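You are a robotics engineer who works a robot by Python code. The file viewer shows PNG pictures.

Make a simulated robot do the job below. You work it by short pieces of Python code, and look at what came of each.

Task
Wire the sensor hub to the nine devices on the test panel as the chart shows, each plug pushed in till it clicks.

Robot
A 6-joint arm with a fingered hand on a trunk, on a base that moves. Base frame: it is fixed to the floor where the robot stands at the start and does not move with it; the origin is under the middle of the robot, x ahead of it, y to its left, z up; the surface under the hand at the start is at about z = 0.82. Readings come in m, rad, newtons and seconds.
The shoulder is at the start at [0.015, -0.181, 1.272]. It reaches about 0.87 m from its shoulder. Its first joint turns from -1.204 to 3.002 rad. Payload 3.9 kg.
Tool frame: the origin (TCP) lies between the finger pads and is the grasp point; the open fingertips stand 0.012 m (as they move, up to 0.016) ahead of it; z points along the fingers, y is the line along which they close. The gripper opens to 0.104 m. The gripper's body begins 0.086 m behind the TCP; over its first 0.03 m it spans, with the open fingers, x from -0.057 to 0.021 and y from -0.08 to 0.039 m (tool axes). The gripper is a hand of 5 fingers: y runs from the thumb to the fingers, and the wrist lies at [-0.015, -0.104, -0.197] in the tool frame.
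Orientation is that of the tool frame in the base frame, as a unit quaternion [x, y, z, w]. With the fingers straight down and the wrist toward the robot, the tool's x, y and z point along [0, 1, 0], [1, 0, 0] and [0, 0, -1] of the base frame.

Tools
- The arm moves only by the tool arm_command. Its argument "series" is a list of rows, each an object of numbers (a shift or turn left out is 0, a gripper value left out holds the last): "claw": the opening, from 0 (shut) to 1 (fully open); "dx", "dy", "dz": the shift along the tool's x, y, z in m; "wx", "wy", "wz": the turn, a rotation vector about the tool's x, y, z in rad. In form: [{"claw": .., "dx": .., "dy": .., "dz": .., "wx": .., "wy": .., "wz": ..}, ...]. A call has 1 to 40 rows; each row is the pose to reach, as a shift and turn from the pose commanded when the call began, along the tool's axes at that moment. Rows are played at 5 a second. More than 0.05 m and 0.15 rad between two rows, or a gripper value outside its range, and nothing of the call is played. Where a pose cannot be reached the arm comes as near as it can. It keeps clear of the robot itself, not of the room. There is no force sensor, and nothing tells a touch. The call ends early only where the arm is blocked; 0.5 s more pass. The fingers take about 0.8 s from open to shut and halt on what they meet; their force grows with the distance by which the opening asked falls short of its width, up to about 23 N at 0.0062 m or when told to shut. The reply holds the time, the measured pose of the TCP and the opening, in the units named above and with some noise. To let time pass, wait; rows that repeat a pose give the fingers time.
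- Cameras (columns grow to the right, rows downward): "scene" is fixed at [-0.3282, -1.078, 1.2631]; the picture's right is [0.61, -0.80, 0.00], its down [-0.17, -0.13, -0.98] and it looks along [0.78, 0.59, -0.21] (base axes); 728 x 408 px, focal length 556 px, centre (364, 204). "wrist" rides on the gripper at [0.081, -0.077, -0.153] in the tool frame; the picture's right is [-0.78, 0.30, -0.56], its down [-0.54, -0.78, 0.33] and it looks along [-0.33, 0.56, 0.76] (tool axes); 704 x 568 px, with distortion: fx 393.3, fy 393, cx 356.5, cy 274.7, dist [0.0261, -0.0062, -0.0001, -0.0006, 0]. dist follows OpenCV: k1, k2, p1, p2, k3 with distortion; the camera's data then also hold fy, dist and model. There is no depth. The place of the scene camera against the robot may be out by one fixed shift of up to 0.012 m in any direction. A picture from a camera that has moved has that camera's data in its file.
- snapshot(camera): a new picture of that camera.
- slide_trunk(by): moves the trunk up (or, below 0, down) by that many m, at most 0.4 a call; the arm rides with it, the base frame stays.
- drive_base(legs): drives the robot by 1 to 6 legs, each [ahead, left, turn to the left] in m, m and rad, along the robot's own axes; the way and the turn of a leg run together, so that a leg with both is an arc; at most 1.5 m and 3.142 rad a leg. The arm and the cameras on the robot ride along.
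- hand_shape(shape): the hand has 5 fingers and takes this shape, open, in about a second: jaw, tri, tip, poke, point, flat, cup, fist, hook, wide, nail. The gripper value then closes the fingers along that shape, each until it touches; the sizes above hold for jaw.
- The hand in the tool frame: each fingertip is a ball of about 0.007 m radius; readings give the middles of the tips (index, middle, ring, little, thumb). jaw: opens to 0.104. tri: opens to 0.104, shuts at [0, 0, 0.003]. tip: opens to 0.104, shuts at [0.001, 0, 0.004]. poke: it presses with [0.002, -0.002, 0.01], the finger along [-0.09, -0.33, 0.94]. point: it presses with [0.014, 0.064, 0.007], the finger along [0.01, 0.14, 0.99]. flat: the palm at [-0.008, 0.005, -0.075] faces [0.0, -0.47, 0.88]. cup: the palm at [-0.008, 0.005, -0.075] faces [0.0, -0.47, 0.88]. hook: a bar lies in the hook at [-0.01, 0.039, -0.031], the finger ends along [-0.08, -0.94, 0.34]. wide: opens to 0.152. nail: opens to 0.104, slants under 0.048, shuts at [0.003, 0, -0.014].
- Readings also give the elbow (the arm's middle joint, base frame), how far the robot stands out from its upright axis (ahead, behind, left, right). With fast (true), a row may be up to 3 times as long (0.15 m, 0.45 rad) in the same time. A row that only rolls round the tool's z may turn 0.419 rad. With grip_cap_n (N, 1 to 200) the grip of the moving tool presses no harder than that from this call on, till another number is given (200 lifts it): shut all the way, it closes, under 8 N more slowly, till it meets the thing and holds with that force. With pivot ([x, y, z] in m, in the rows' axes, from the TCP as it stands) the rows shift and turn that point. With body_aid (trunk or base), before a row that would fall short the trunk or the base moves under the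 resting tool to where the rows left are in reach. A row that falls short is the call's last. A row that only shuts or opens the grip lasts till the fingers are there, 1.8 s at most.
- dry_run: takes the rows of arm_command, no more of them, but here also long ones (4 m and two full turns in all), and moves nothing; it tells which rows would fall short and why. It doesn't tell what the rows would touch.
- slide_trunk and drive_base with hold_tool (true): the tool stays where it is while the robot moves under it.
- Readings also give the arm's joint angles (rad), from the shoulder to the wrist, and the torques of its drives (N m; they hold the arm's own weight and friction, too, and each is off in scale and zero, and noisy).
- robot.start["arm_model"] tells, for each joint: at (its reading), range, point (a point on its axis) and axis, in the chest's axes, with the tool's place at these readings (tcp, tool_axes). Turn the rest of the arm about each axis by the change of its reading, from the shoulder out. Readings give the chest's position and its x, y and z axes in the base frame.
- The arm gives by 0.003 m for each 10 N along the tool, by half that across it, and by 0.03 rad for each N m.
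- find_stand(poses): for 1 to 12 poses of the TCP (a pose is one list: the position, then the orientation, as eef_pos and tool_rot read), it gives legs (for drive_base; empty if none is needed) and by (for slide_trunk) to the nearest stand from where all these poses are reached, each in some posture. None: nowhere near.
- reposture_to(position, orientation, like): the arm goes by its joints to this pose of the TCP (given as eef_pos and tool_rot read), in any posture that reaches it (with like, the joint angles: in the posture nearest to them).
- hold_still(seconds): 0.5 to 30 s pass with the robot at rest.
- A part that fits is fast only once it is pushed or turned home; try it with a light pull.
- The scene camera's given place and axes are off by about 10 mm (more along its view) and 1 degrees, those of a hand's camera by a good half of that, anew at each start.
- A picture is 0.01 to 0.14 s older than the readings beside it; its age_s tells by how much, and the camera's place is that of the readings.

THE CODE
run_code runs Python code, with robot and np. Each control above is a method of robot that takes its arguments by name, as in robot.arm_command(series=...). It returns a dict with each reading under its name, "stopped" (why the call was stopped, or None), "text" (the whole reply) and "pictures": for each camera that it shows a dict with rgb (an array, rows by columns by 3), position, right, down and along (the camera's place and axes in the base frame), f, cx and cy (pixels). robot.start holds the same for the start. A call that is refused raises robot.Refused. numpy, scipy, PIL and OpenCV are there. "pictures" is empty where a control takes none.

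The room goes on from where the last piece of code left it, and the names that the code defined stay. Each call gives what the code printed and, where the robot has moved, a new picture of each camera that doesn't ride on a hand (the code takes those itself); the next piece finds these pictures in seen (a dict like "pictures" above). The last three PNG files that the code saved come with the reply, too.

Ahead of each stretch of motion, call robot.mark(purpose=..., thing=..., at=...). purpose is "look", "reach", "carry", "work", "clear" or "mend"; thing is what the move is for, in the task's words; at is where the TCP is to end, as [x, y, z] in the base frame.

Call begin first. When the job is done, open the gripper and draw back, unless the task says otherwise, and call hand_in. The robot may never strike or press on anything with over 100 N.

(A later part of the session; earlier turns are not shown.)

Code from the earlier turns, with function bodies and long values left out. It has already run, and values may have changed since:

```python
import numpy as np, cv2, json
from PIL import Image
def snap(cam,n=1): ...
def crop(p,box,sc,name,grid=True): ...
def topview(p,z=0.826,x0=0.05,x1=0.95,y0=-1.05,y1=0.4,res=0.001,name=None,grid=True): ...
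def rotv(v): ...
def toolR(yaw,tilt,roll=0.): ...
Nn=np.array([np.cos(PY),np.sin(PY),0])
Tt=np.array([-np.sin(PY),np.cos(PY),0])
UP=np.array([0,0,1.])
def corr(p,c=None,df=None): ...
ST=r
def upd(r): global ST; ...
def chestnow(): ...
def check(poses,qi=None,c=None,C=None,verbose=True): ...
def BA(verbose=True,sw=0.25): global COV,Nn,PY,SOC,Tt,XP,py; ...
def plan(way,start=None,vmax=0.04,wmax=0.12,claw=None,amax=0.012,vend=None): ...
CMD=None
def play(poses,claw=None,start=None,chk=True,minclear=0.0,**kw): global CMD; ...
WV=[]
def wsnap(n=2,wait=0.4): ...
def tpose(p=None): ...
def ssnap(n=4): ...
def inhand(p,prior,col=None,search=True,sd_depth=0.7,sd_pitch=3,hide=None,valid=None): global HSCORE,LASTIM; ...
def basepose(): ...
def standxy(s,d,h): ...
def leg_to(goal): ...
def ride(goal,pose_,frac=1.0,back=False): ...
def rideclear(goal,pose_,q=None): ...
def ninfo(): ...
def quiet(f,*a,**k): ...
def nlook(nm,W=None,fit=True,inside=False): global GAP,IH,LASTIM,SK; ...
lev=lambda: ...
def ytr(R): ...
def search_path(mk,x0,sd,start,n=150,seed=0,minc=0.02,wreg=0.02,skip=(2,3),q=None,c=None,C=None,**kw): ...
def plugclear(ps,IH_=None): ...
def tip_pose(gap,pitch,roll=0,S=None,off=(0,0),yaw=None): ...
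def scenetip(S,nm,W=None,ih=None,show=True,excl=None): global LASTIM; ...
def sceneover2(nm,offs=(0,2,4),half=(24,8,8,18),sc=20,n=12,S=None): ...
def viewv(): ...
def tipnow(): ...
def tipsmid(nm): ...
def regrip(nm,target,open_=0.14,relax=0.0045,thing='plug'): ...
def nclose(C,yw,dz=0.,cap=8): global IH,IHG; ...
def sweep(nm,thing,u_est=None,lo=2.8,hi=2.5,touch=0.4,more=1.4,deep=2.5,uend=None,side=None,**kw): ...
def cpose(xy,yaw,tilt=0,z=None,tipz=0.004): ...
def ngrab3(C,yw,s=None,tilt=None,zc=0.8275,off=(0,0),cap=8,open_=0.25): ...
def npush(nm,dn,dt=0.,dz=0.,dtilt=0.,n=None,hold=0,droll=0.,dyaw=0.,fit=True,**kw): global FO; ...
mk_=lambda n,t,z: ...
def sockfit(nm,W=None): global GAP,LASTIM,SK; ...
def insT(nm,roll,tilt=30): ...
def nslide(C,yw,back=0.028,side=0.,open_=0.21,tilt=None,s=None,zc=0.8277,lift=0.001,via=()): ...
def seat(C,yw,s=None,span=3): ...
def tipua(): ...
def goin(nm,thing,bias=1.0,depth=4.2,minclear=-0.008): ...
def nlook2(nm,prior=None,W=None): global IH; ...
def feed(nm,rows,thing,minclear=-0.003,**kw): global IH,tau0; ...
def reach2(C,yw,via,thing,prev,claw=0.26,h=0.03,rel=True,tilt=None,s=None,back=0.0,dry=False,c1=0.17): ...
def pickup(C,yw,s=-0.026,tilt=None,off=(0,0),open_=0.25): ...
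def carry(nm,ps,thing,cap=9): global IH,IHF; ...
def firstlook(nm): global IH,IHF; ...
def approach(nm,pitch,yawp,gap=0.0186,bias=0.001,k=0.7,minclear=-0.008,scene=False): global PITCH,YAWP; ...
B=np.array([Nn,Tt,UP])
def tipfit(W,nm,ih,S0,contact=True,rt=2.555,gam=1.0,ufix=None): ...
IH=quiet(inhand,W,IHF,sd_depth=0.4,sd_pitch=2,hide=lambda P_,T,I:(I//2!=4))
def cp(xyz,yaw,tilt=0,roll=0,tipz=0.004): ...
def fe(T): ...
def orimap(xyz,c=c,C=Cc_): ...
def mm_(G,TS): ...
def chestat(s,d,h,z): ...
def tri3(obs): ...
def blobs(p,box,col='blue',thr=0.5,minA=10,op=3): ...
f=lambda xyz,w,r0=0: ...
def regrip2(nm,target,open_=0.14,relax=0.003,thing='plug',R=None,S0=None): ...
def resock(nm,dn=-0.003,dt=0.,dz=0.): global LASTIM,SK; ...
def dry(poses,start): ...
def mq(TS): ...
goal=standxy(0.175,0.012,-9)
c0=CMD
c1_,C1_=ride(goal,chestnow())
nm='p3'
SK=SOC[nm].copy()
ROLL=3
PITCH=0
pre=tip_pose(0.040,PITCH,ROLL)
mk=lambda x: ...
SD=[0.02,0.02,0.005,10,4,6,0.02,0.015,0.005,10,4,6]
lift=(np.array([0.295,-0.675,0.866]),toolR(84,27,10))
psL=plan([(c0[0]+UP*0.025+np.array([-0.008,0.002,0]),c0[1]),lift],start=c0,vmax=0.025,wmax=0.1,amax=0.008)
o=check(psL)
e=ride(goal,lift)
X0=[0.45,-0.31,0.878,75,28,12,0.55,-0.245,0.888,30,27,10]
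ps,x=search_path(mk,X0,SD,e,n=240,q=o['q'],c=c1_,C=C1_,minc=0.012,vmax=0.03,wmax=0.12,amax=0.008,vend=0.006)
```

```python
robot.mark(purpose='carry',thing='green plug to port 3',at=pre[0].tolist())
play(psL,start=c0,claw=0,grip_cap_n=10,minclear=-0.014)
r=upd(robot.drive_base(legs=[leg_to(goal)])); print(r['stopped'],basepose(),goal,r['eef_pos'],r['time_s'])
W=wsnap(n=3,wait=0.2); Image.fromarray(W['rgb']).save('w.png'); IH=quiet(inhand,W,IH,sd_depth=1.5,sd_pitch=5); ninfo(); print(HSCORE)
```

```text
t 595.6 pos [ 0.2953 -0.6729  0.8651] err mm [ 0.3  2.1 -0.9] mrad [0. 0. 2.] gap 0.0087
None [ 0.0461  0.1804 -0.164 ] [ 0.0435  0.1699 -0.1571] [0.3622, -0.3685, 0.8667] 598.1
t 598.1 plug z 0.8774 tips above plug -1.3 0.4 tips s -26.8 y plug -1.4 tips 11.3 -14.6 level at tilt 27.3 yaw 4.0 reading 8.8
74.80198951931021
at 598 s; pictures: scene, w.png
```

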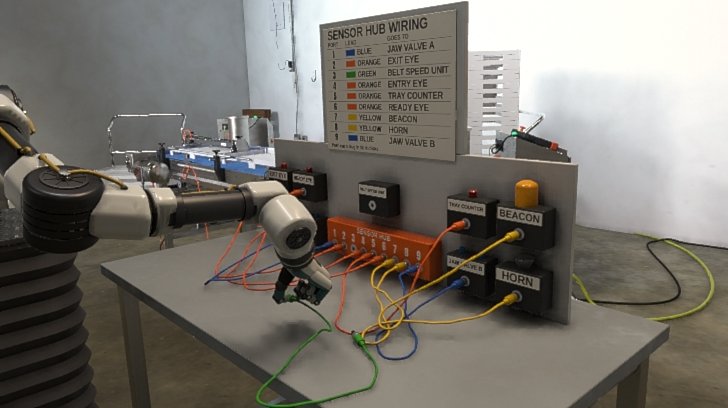

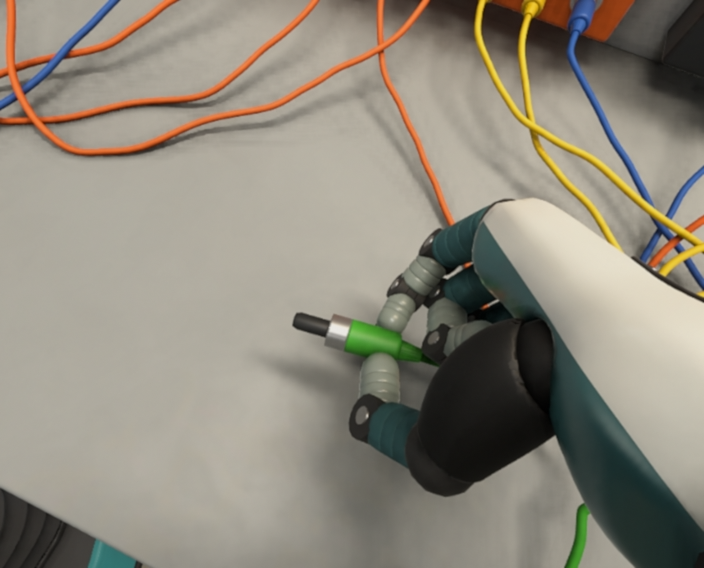

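```python
st=tpose(); pre=tip_pose(0.036,PITCH,ROLL)
ps=plan(mk(x),start=st,vmax=0.03,wmax=0.12,amax=0.008,vend=0.006); check(ps); print(plugclear(ps))
play(ps,start=st,claw=0,minclear=-0.002); W=firstlook('p3')
```

```text
{'err': 0.0, 'margin': 0.37, 'sv': 0.054, 'jump': 0.16, 'clear': (0.015, 'boot p2', 11, 20), 'q': array([ 0.78, -0.03,  0.  ,  0.86, -0.69, -1.27,  1.93])}
(0.019, 'hub', 0, 20)
t 602.6 pos [ 0.648  -0.2432  0.859 ] err mm [-1.2  1.1  2.7] mrad [ 4. -1.  1.] gap 0.0082
t 602.6 plug z 0.8712 tips above plug -2.1 -0.2 tips s -26.4 y plug -1.8 tips 11.6 -14.7 level at tilt 26.6 yaw 5.7 reading 8.2
rings ['p3'] score 72 socket - model [-0.4  0.6 -0.4]
collar (n,t,z) mm [-35.04   1.31   1.25] tip [-19.06   2.07   1.46] yaw,pitch deg [2.7  0.73]
-6 [ 0.6  0.   1.  -0.1] level tilt 21.0 yaw 8.2 score 63.7 {0: -0.02, 1: 0.1, 2: -0.24, 3: -0.02, 4: 0.06, 5: -0.19, 6: 0.56, 7: -0.28, 8: -1.17, 10: 0.05, 12: 0.42}
-3 [ 0.2  0.   1.2 -0. ] level tilt 23.8 yaw 7.0 score 69.0 {0: 0.08, 1: 0.01, 2: -0.16, 3: -0.17, 4: 0.1, 5: -0.23, 6: 0.35, 7: -0.15, 8: -0.41, 10: -0.03, 12: 0.28}
0 [ 0. -0. -0.  0.] level tilt 26.6 yaw 5.7 score 71.9 {0: 0.16, 1: 0.01, 2: -0.17, 3: -0.15, 4: 0.01, 5: -0.24, 6: -0.01, 7: 0.1, 8: -0.05, 10: -0.01, 12: -0.01}
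3 [-0.2  0.  -1.3  0. ] level tilt 29.4 yaw 4.5 score 66.1 {0: 0.16, 1: -0.0, 2: -0.17, 3: -0.09, 4: -0.04, 5: -0.16, 6: -0.25, 7: 0.42, 8: 0.47, 10: -0.24, 12: -0.14}
6 [-0.4 -0.  -1.6  0. ] level tilt 32.1 yaw 3.2 score 59.6 {0: 0.27, 1: -0.06, 2: -0.09, 3: -0.22, 4: -0.04, 5: -0.21, 6: -0.34, 7: 0.58, 8: 1.55, 10: -0.24, 12: -0.05}
at 603 s; pictures: scene, a.png, w.png
```

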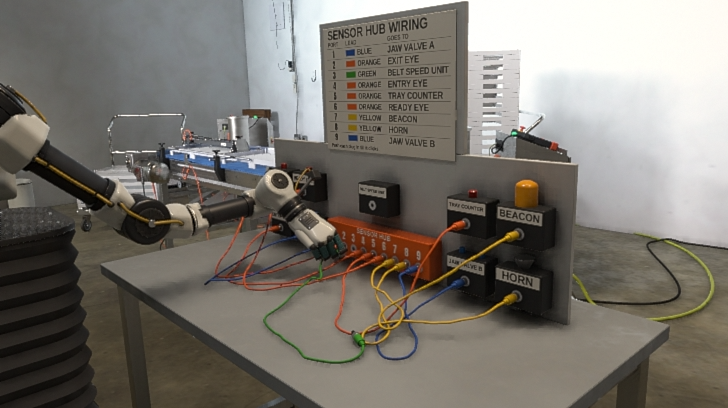

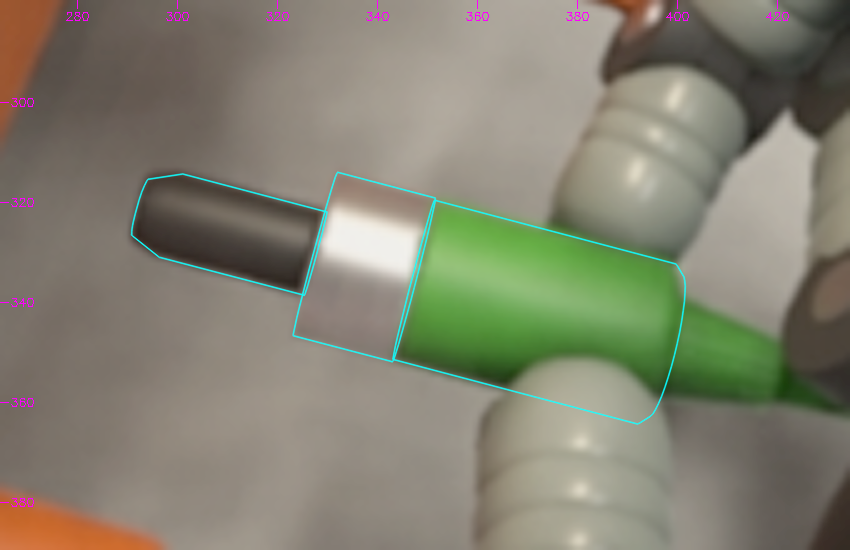

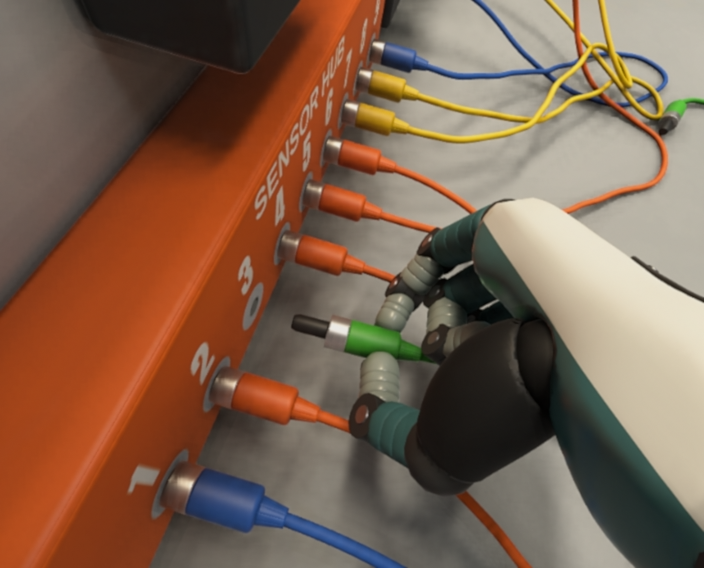

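```python
ROLL=2
approach('p3',-1.2,0.8,gap=0.019,bias=0.0007,k=0.5,minclear=-0.008); Image.fromarray(WV[-1]['rgb']).save('w.png'); print((np.array(ST['fingertips'])[[0,4]]*1e3).round(1))
S=snap('scene',12); Image.fromarray(sceneover2('p3',offs=(-2,0,2),S=S)).save('s.png')
```

```text
pose err [ 0.8 -1.5  1. ] hand [-15.2  25.6   2.3]
t 603.7 plug z 0.8727 tips above plug -2.1 -0.1 tips s -26.4 y plug -1.8 tips 11.6 -14.7 level at tilt 26.5 yaw 5.6 reading 8.2
rings ['p3'] score 66 socket - model [ 0.5 -0.7  0.4]
collar (n,t,z) mm [-19.3   -0.24   1.36] tip [-3.3   0.01  1.13] yaw,pitch deg [ 0.89 -0.84]
tip n -3.3 u 1.0 a -0.4; grip u 1.4 a -1.3 u [0.39 0.92]
[[  3.8  11.6 -12.5]
 [  2.5 -14.7 -15.4]]
at 604 s; pictures: scene, a.png, w.png, s.png
```

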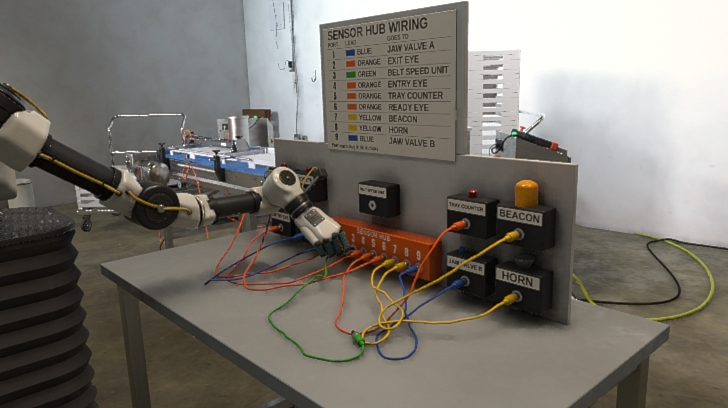

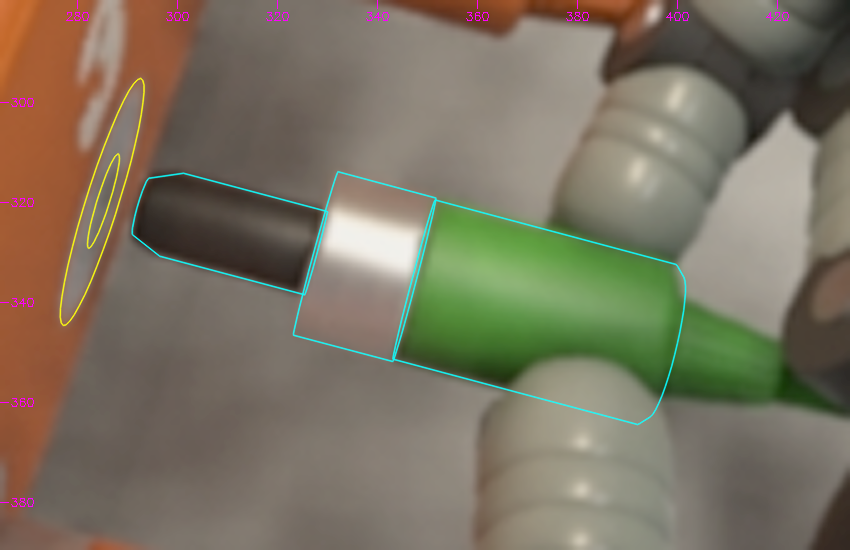

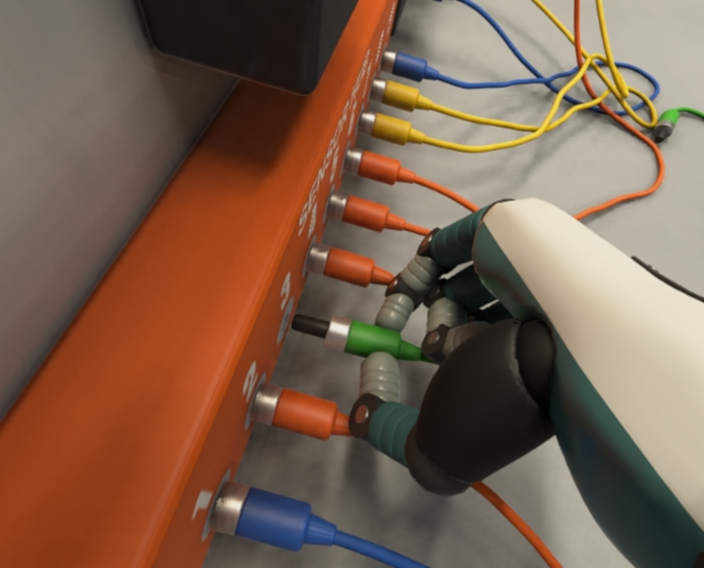

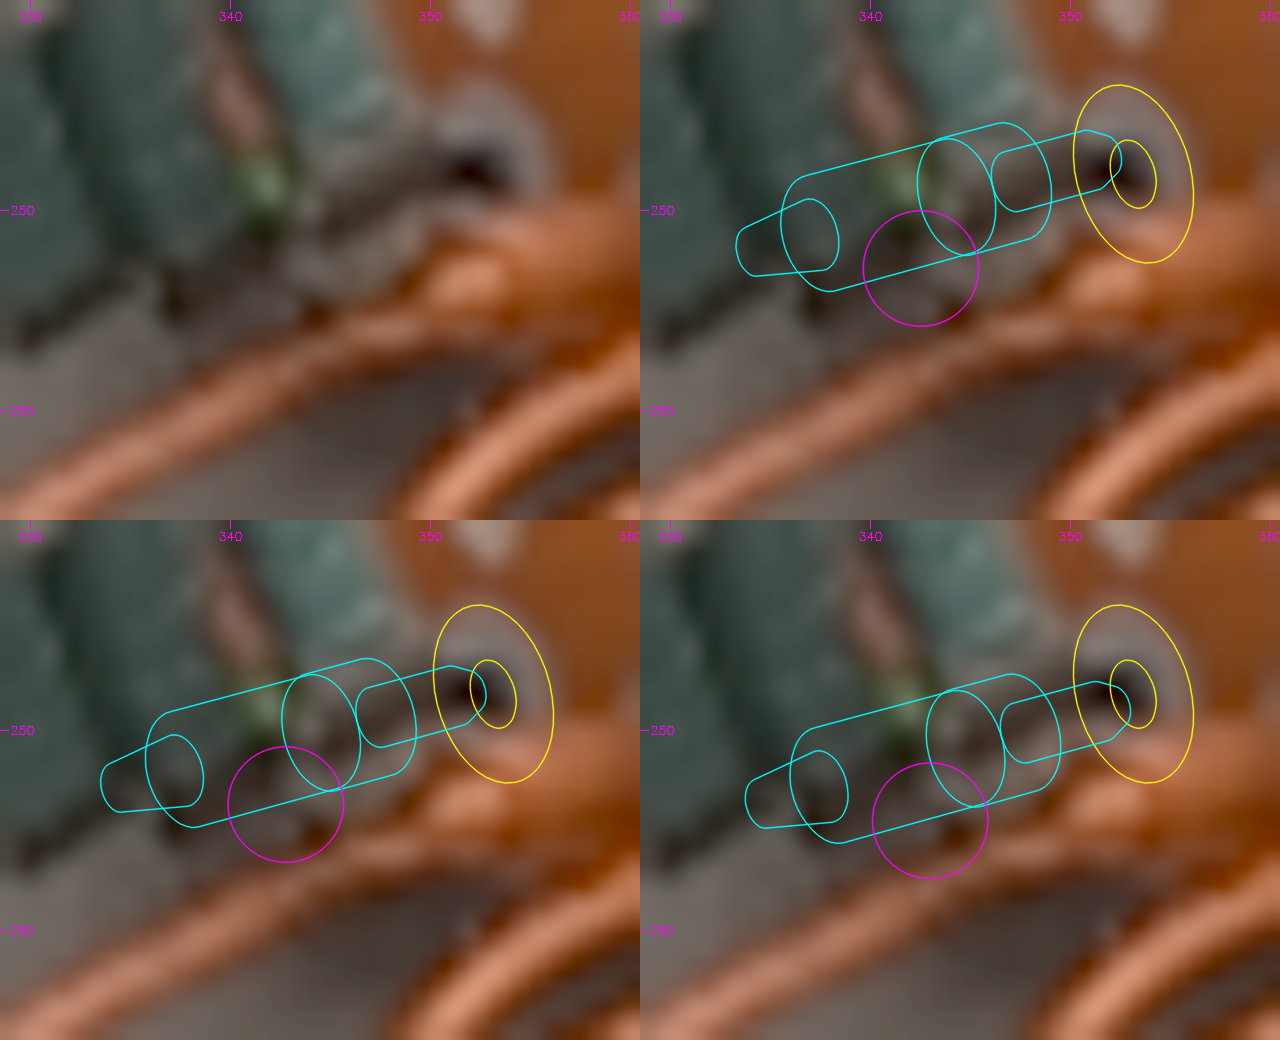

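```python
dv,sd=scenetip(S,'p3'); Image.fromarray(LASTIM).save('t.png')
```

```text
scene: ring px [-0.15  0.09] pin farther from hand cam by -0.59 +- 0.40 mm, blur 0.43 rms 6.9 -> tip (n,t,z) [-3.3   0.24  1.67]
at 604 s; pictures: t.png
```

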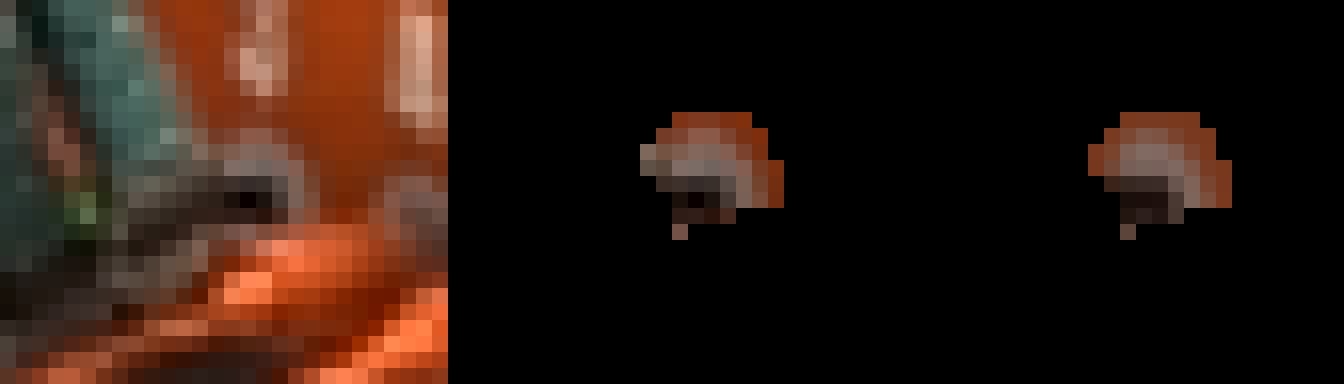

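```python
t,G_,u,a_=tipua(); e=u*0.05-t[1:]; n0=t[0]
feed('p3',[np.r_[0.6,e],np.r_[-n0-1.0,e],np.r_[-n0+0.4,e],np.r_[-n0+1.8,e],np.r_[-n0+3.4,e],np.r_[-n0+5.2,e]],'green plug into port 3',minclear=-0.012); Image.fromarray(LASTIM).save('a.png'); _=tipua(); Image.fromarray(WV[-1]['rgb']).save('w.png')
```

```text
tip n -3.3 u 1.0 a -0.4; grip u 1.4 a -1.3 u [0.39 0.92]
force [ 8.6 -0.6 -2.5] pose err [-5.   0.3  2.7] clear (-0.003, 'boot p4', 9, 0)
t 605.5 plug z 0.8743 tips above plug -1.4 -0.7 tips s -24.7 y plug -1.7 tips 10.2 -13.0 level at tilt 26.1 yaw 5.9 reading 8.1
rings [] score 63 socket - model [ 0.5 -0.7  0.4]
collar (n,t,z) mm [-17.26   0.11   3.13] tip [-1.26  0.42  3.02] yaw,pitch deg [ 1.13 -0.4 ]
tip n -1.3 u 2.9 a -0.8; grip u 2.9 a -1.6 u [0.38 0.92]
at 605 s; pictures: scene, a.png, w.png
```

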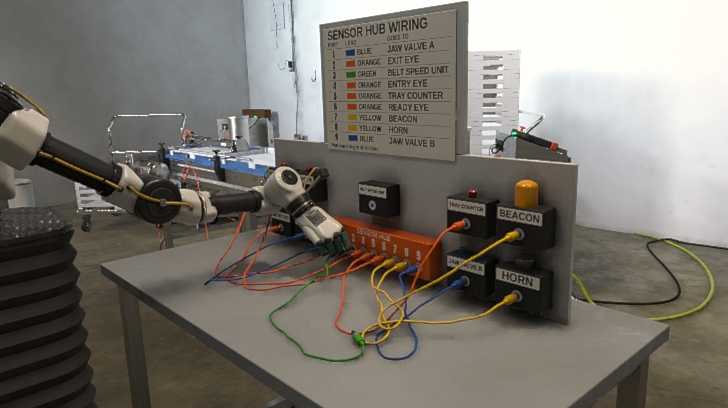

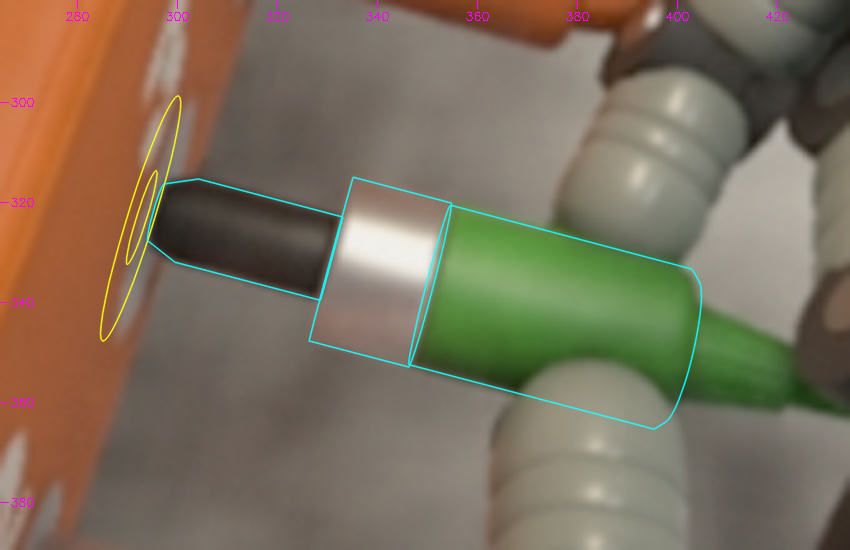

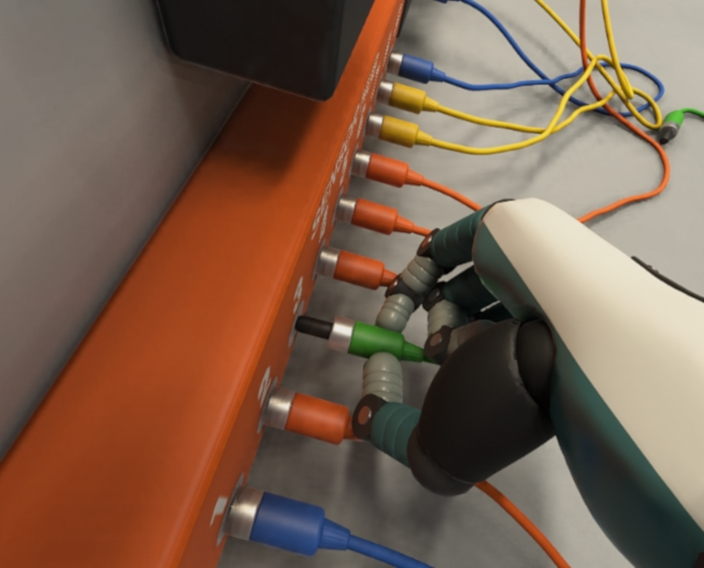

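```python
W=wsnap(n=6,wait=0); resock('p3',-0.001,0)
S=snap('scene',20); dv,sd=scenetip(S,'p3'); Image.fromarray(sceneover2('p3',offs=(-2,0,2),S=S,half=(14,7,7,7),sc=32)).save('s.png')
for gam in (1.0,2.2): x_,im=tipfit(W,'p3',IH,SK,gam=gam)
im=crop(W,(275,290,335,355),14,None); Image.fromarray((255*(im/255.)**0.6).astype(np.uint8)).save('w.png')
```

```text
ring rel 0.06 c 61 seen - model mm (n,t,z) [-0.77 -0.99  0.43]
ring seen - model: along -1.35, normal -0.02 mm, rms 17.6 (n,t,z) [-0.02 -1.25  0.5 ]
slit - model [-1.  -1.3  0.5]
tip n 0.0 u 3.0 a -0.5; grip u 3.0 a -1.4 u [0.38 0.92]
scene: ring px [-0.26 -0.08] pin farther from hand cam by 0.74 +- 0.54 mm, blur 0.57 rms 5.7 -> tip (n,t,z) [0.04 0.4  2.29]
ring shift a 0.01 n -0.03 | tip a -0.45 u 1.72 blur 0.83 rms 7.4 graze 5.6
ring shift a 0.02 n -0.03 | tip a -0.49 u 3.04 blur 0.89 rms 4.0 graze 5.6
at 605 s; pictures: a.png, s.png, w.png
```

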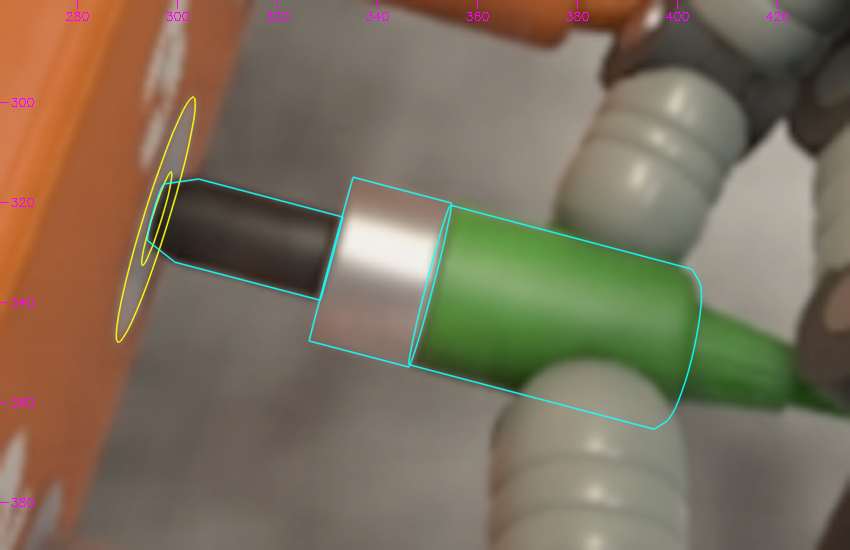

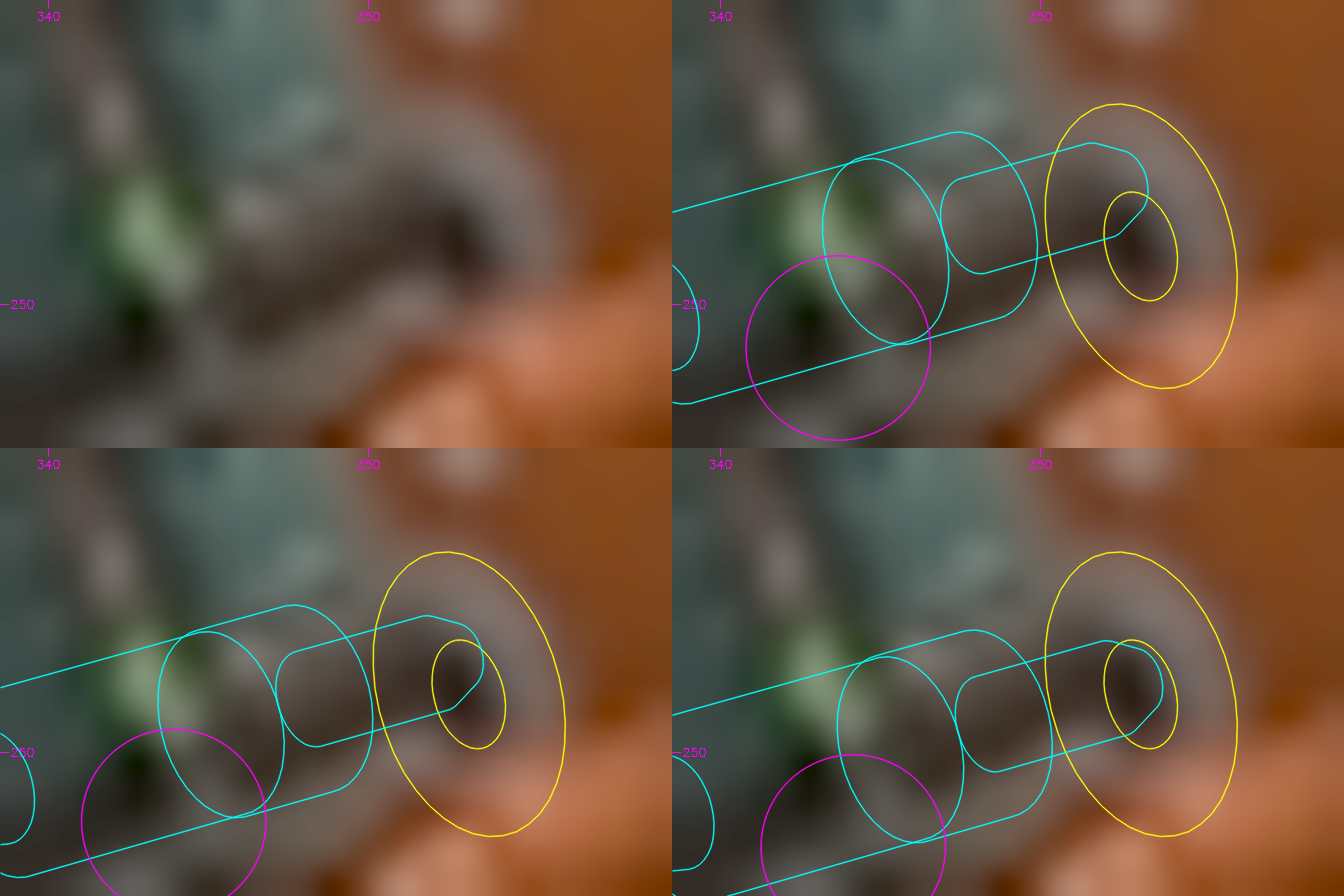

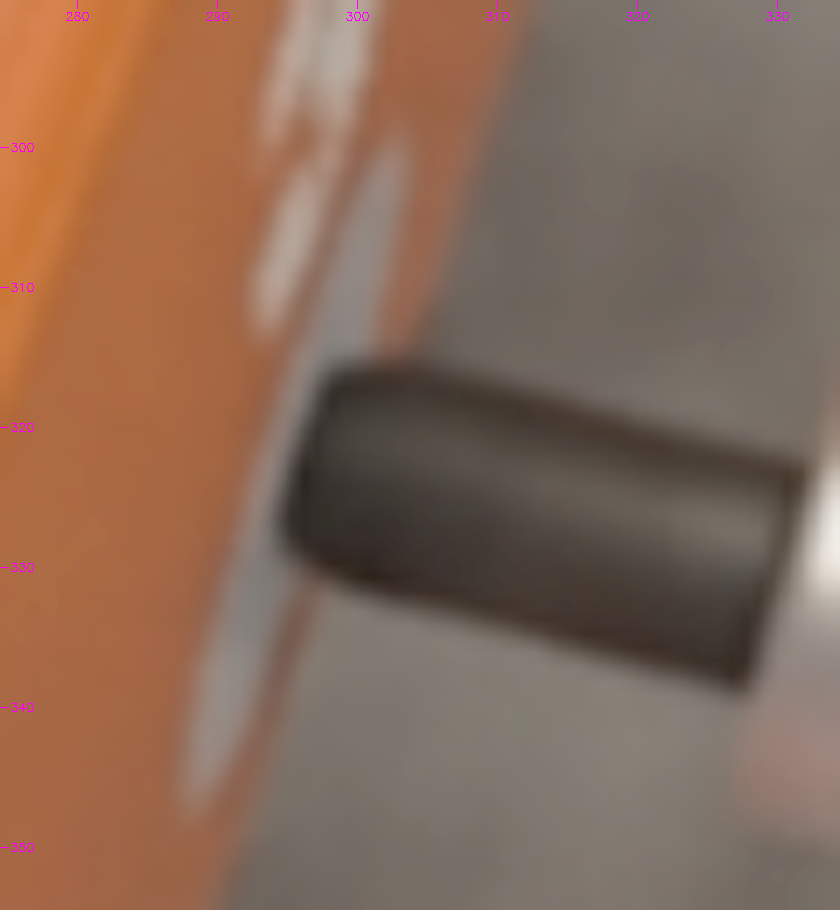

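```python
c0=CMD; piv=np.array([0.003,-0.002,-0.014]); robot.mark(purpose='mend',thing='green plug at port 3',at=(c0[0]-Nn*0.007).tolist())
R2=c0[1]@rotv(np.array([0,np.radians(-2.0),0])); pv=c0[0]+c0[1]@piv
p1_=(c0[0]-Nn*0.0062,c0[1]); p2_=(pv-Nn*0.0072+Tt*0.0001+UP*0.0-R2@piv,R2)
quiet(play,[p1_,p2_],start=c0,minclear=-0.012); W=wsnap(n=6,wait=0.3); print('pose err',(B@(tpose()[0]-CMD[0])*1e3).round(1),ytr(tpose()[1]).round(1))
IH=quiet(inhand,W,IH,sd_depth=0.5,sd_pitch=2,hide=lambda P_,T,I:(I//2!=4)); nlook('p3',fit=False); Image.fromarray(LASTIM).save('a.png'); tipua()
S=snap('scene',16); dv,sd=scenetip(S,'p3'); Image.fromarray(sceneover2('p3',offs=(-2,0,2),S=S,half=(14,7,7,7),sc=32)).save('s.png')
```

```text
pose err [0.1 1.2 0.3] [-15.3  23.4   2. ]
t 606.4 plug z 0.8717 tips above plug -1.3 0.6 tips s -25.9 y plug -1.9 tips 10.2 -13.7 level at tilt 25.5 yaw 5.3 reading 7.1
rings [] score 71 socket - model [-0.   0.2 -0.1]
collar (n,t,z) mm [-17.19   0.07   0.36] tip [-1.2   0.24 -0.21] yaw,pitch deg [ 0.61 -2.04]
tip n -1.2 u -0.1 a 0.3; grip u 1.1 a -0.7 u [0.39 0.92]
scene: ring px [-0.2   0.15] pin farther from hand cam by -1.60 +- 0.63 mm, blur 0.62 rms 7.3 -> tip (n,t,z) [-1.16  0.87  1.27]
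at 606 s; pictures: scene, a.png, s.png
```

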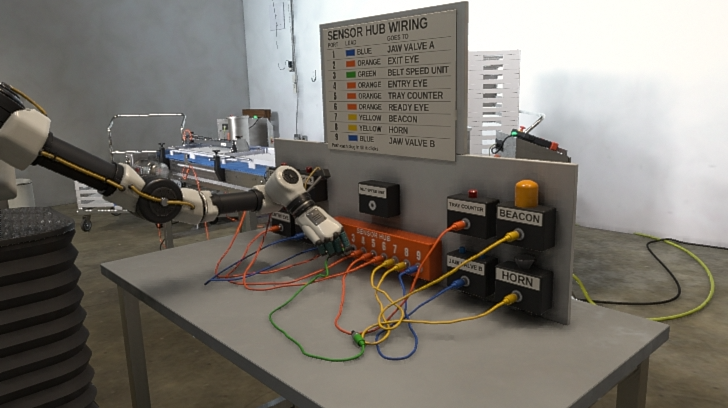

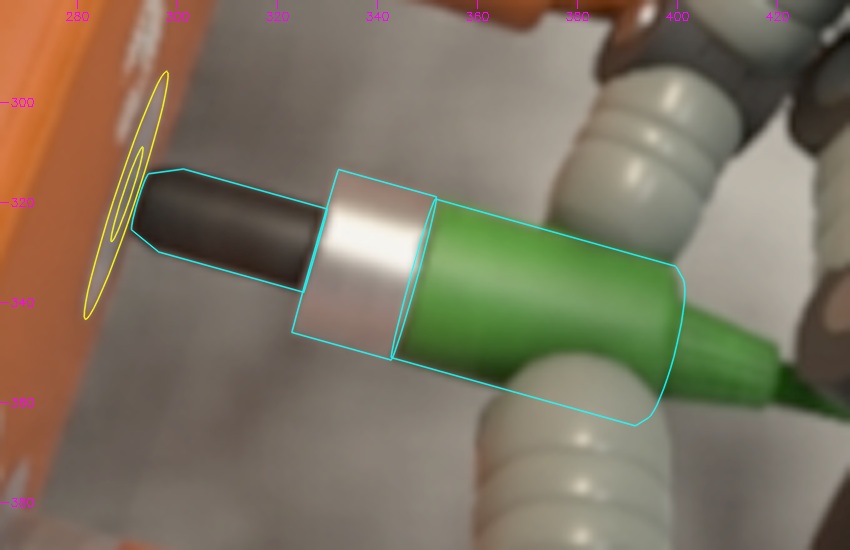

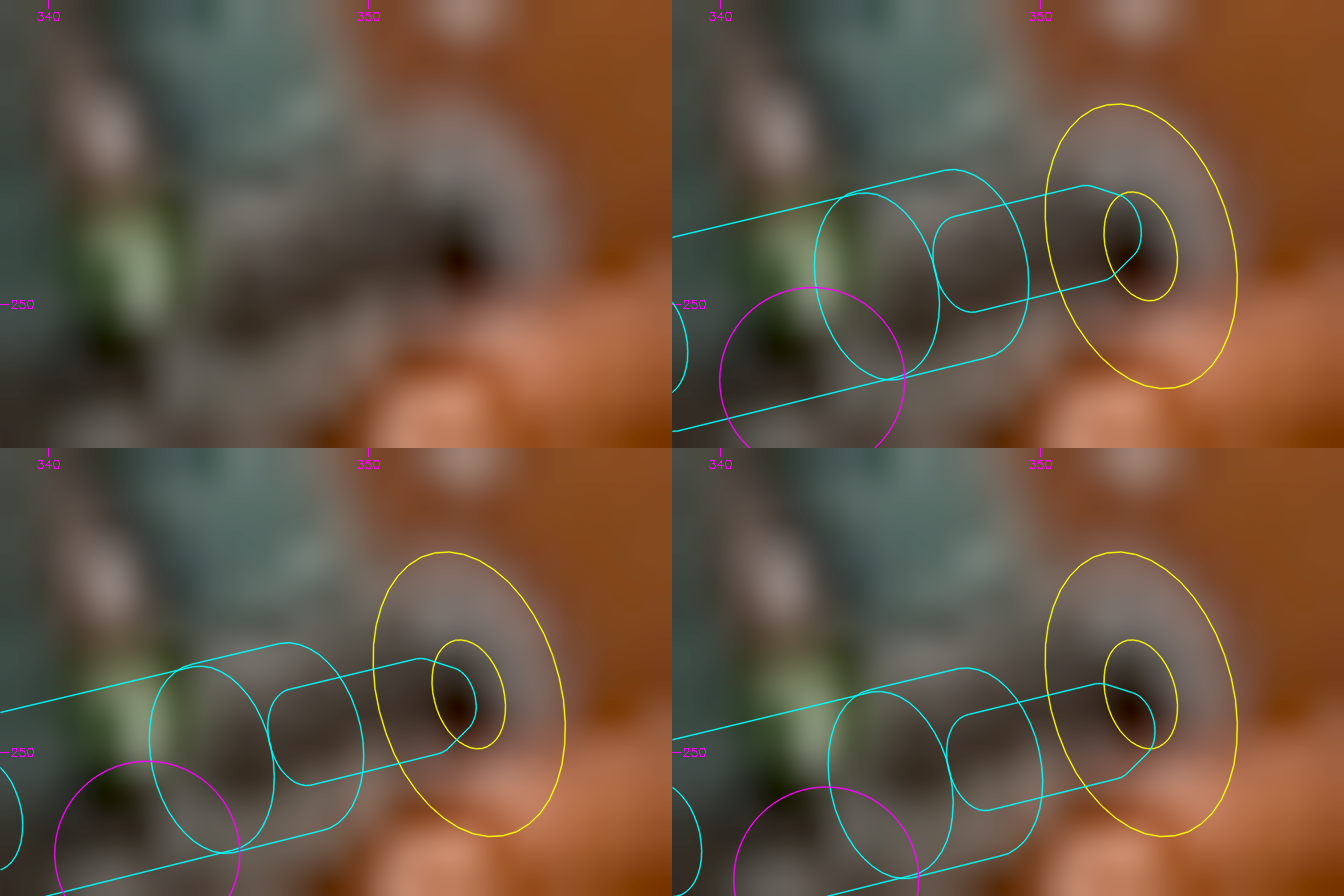

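```python
t,G_,u,a_=tipua(); e=-u*0.7-a_*0.3; n0=t[0]
feed('p3',[np.r_[0.0,e],np.r_[-n0+0.2,e*1.2],np.r_[-n0+1.6,e*1.3],np.r_[-n0+3.0,e*1.3],np.r_[-n0+4.2,e*1.2]],'green plug into port 3',minclear=-0.012); Image.fromarray(LASTIM).save('a.png'); _=tipua()
```

```text
tip n -1.2 u -0.1 a 0.3; grip u 1.1 a -0.7 u [0.39 0.92]
force [ 3.  -1.4 -3.5] pose err [ 0.5 -1.7  2.1] clear (-0.006, 'boot p4', 9, 0)
t 608.0 plug z 0.8730 tips above plug -1.5 0.2 tips s -27.2 y plug -2.2 tips 9.5 -13.7 level at tilt 25.6 yaw 5.9 reading 6.5
rings [] score 68 socket - model [-0.   0.2 -0.1]
collar (n,t,z) mm [-11.96  -1.57   1.64] tip [ 4.02 -1.25  1.11] yaw,pitch deg [ 1.15 -1.91]
tip n 4.0 u 0.5 a -1.6; grip u 1.5 a -2.9 u [0.39 0.92]
at 608 s; pictures: scene, a.png
```

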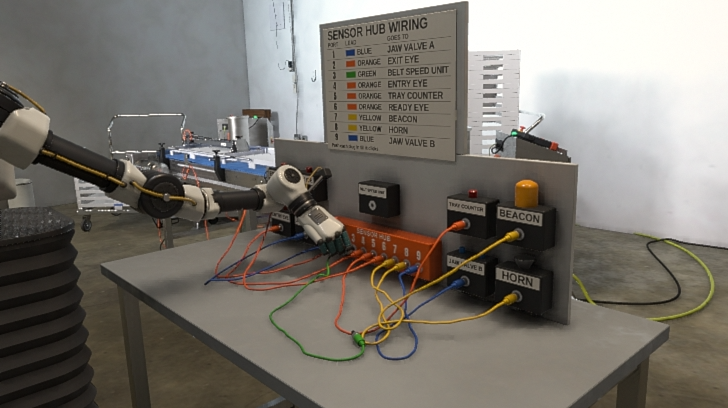

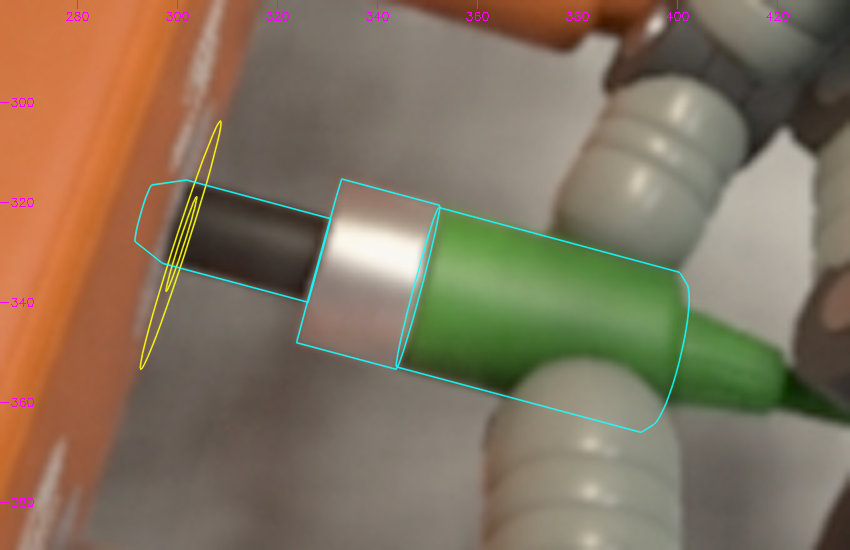

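```python
npush('p3',0.0042,0.0008,0.0008,n=2,claw=0,grip_cap_n=12); Image.fromarray(LASTIM).save('a.png'); Image.fromarray(WV[-1]['rgb']).save('w.png'); print((np.array(ST['fingertips'])[[0,4]]*1e3).round(1))
```

```text
t 608.8 force [ 5.9 -0.6 -3.5] pose err [-3.3 -1.7  1.1] clear (-0.006, 'boot p4', 9, 0)
gap 12.0 (colour 12.3) slant 1.6 (nose toward t 0.93 z -0.38) side -0.9 tips mid (n,t,z) [-39.1  -1.7   1. ] rings 0
[[  2.3   9.5 -13.5]
 [  0.5 -12.6 -14.5]]
at 609 s; pictures: scene, a.png, w.png
```

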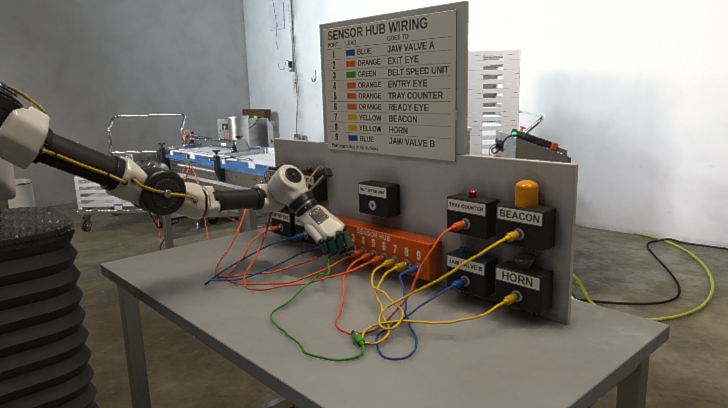

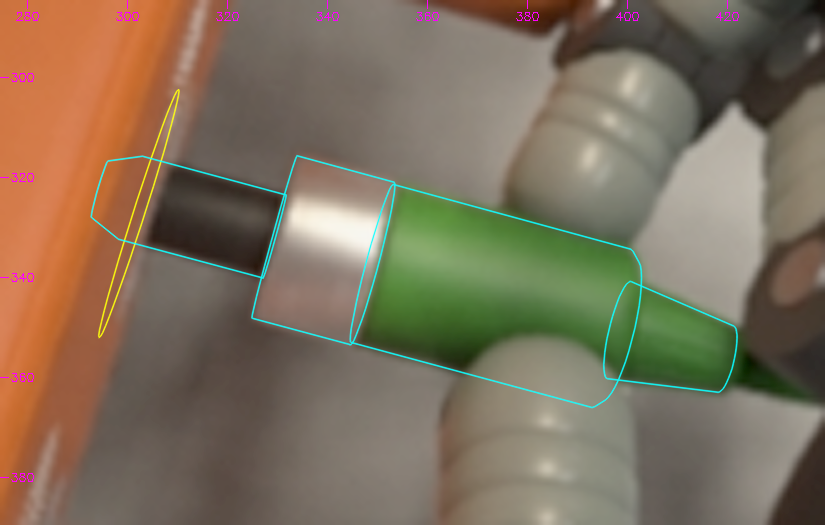

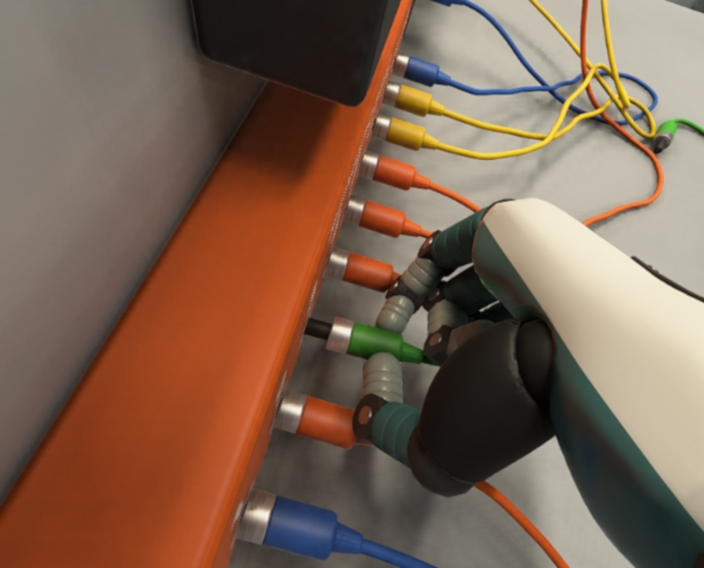

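```python
c0=CMD; a=(c0[0]-Nn*0.002+UP*0.0008,c0[1]); tg=(c0[0]-Nn*0.0155-UP*0.0012+Tt*0.0,c0[1]); md=(c0[0]-Nn*0.009+UP*0.0006,c0[1])
robot.mark(purpose='work',thing='green plug into port 3',at=tg[0].tolist())
quiet(play,[a,md,tg],start=c0,claw=[0.125]*3,minclear=-0.012); W=wsnap(wait=0.2); print('pose err',(B@(tpose()[0]-CMD[0])*1e3).round(1)); sockfit('p3'); Image.fromarray(LASTIM).save('a.png'); print((np.array(ST['fingertips'])[[0,4]]*1e3).round(1))
S=snap('scene',12); im=crop(S,(325,235,365,265),24,None); Image.fromarray((255*(im/255.)**0.6).astype(np.uint8)).save('s.png')
```

```text
pose err [-0.5  1.2  0.5]
gap -0.4 (colour -1.9) slant 0.0 (nose toward t 0.92 z -0.40) side 0.0 tips mid (n,t,z) [-51.2   0.9   0.3] rings 0
[[  2.8  13.  -13.7]
 [  2.1 -15.8 -16.1]]
at 611 s; pictures: scene, a.png, s.png
```

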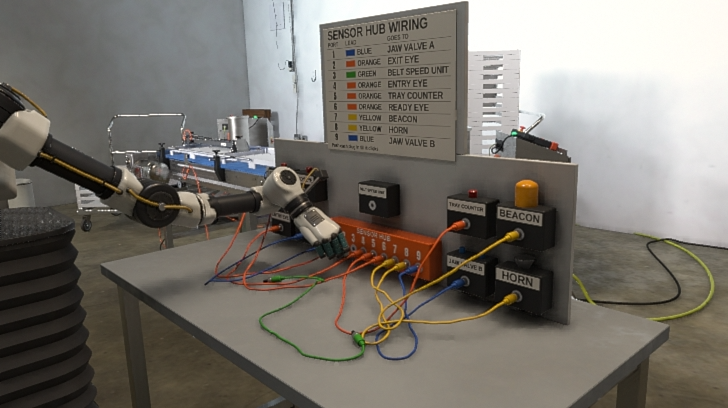

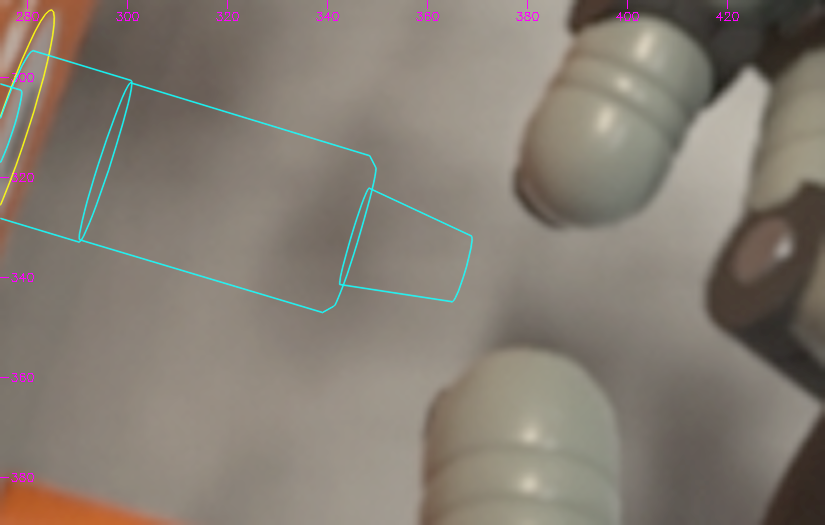

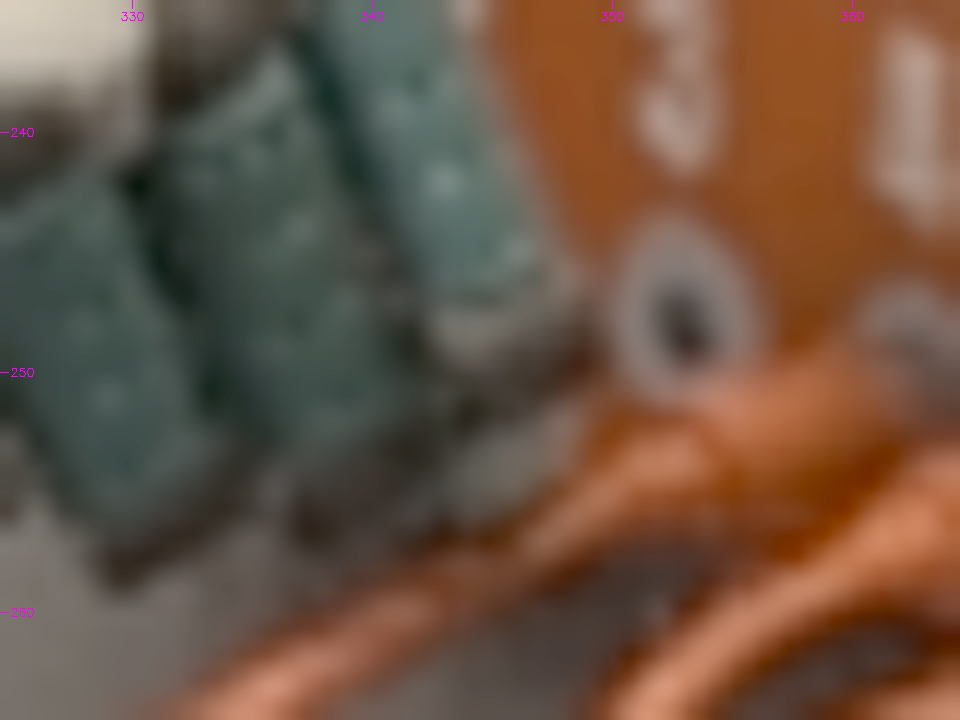

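```python
S=ssnap(10); crop(S,(220,230,400,380),6,'s.png'); topview(corr(S),z=0.828,x0=0.25,x1=0.75,y0=-0.65,y1=0.05,res=0.0006,name='t.png'); Image.fromarray(WV[-1]['rgb']).save('w.png')
```

```text
at 611 s; pictures: s.png, t.png, w.png
```

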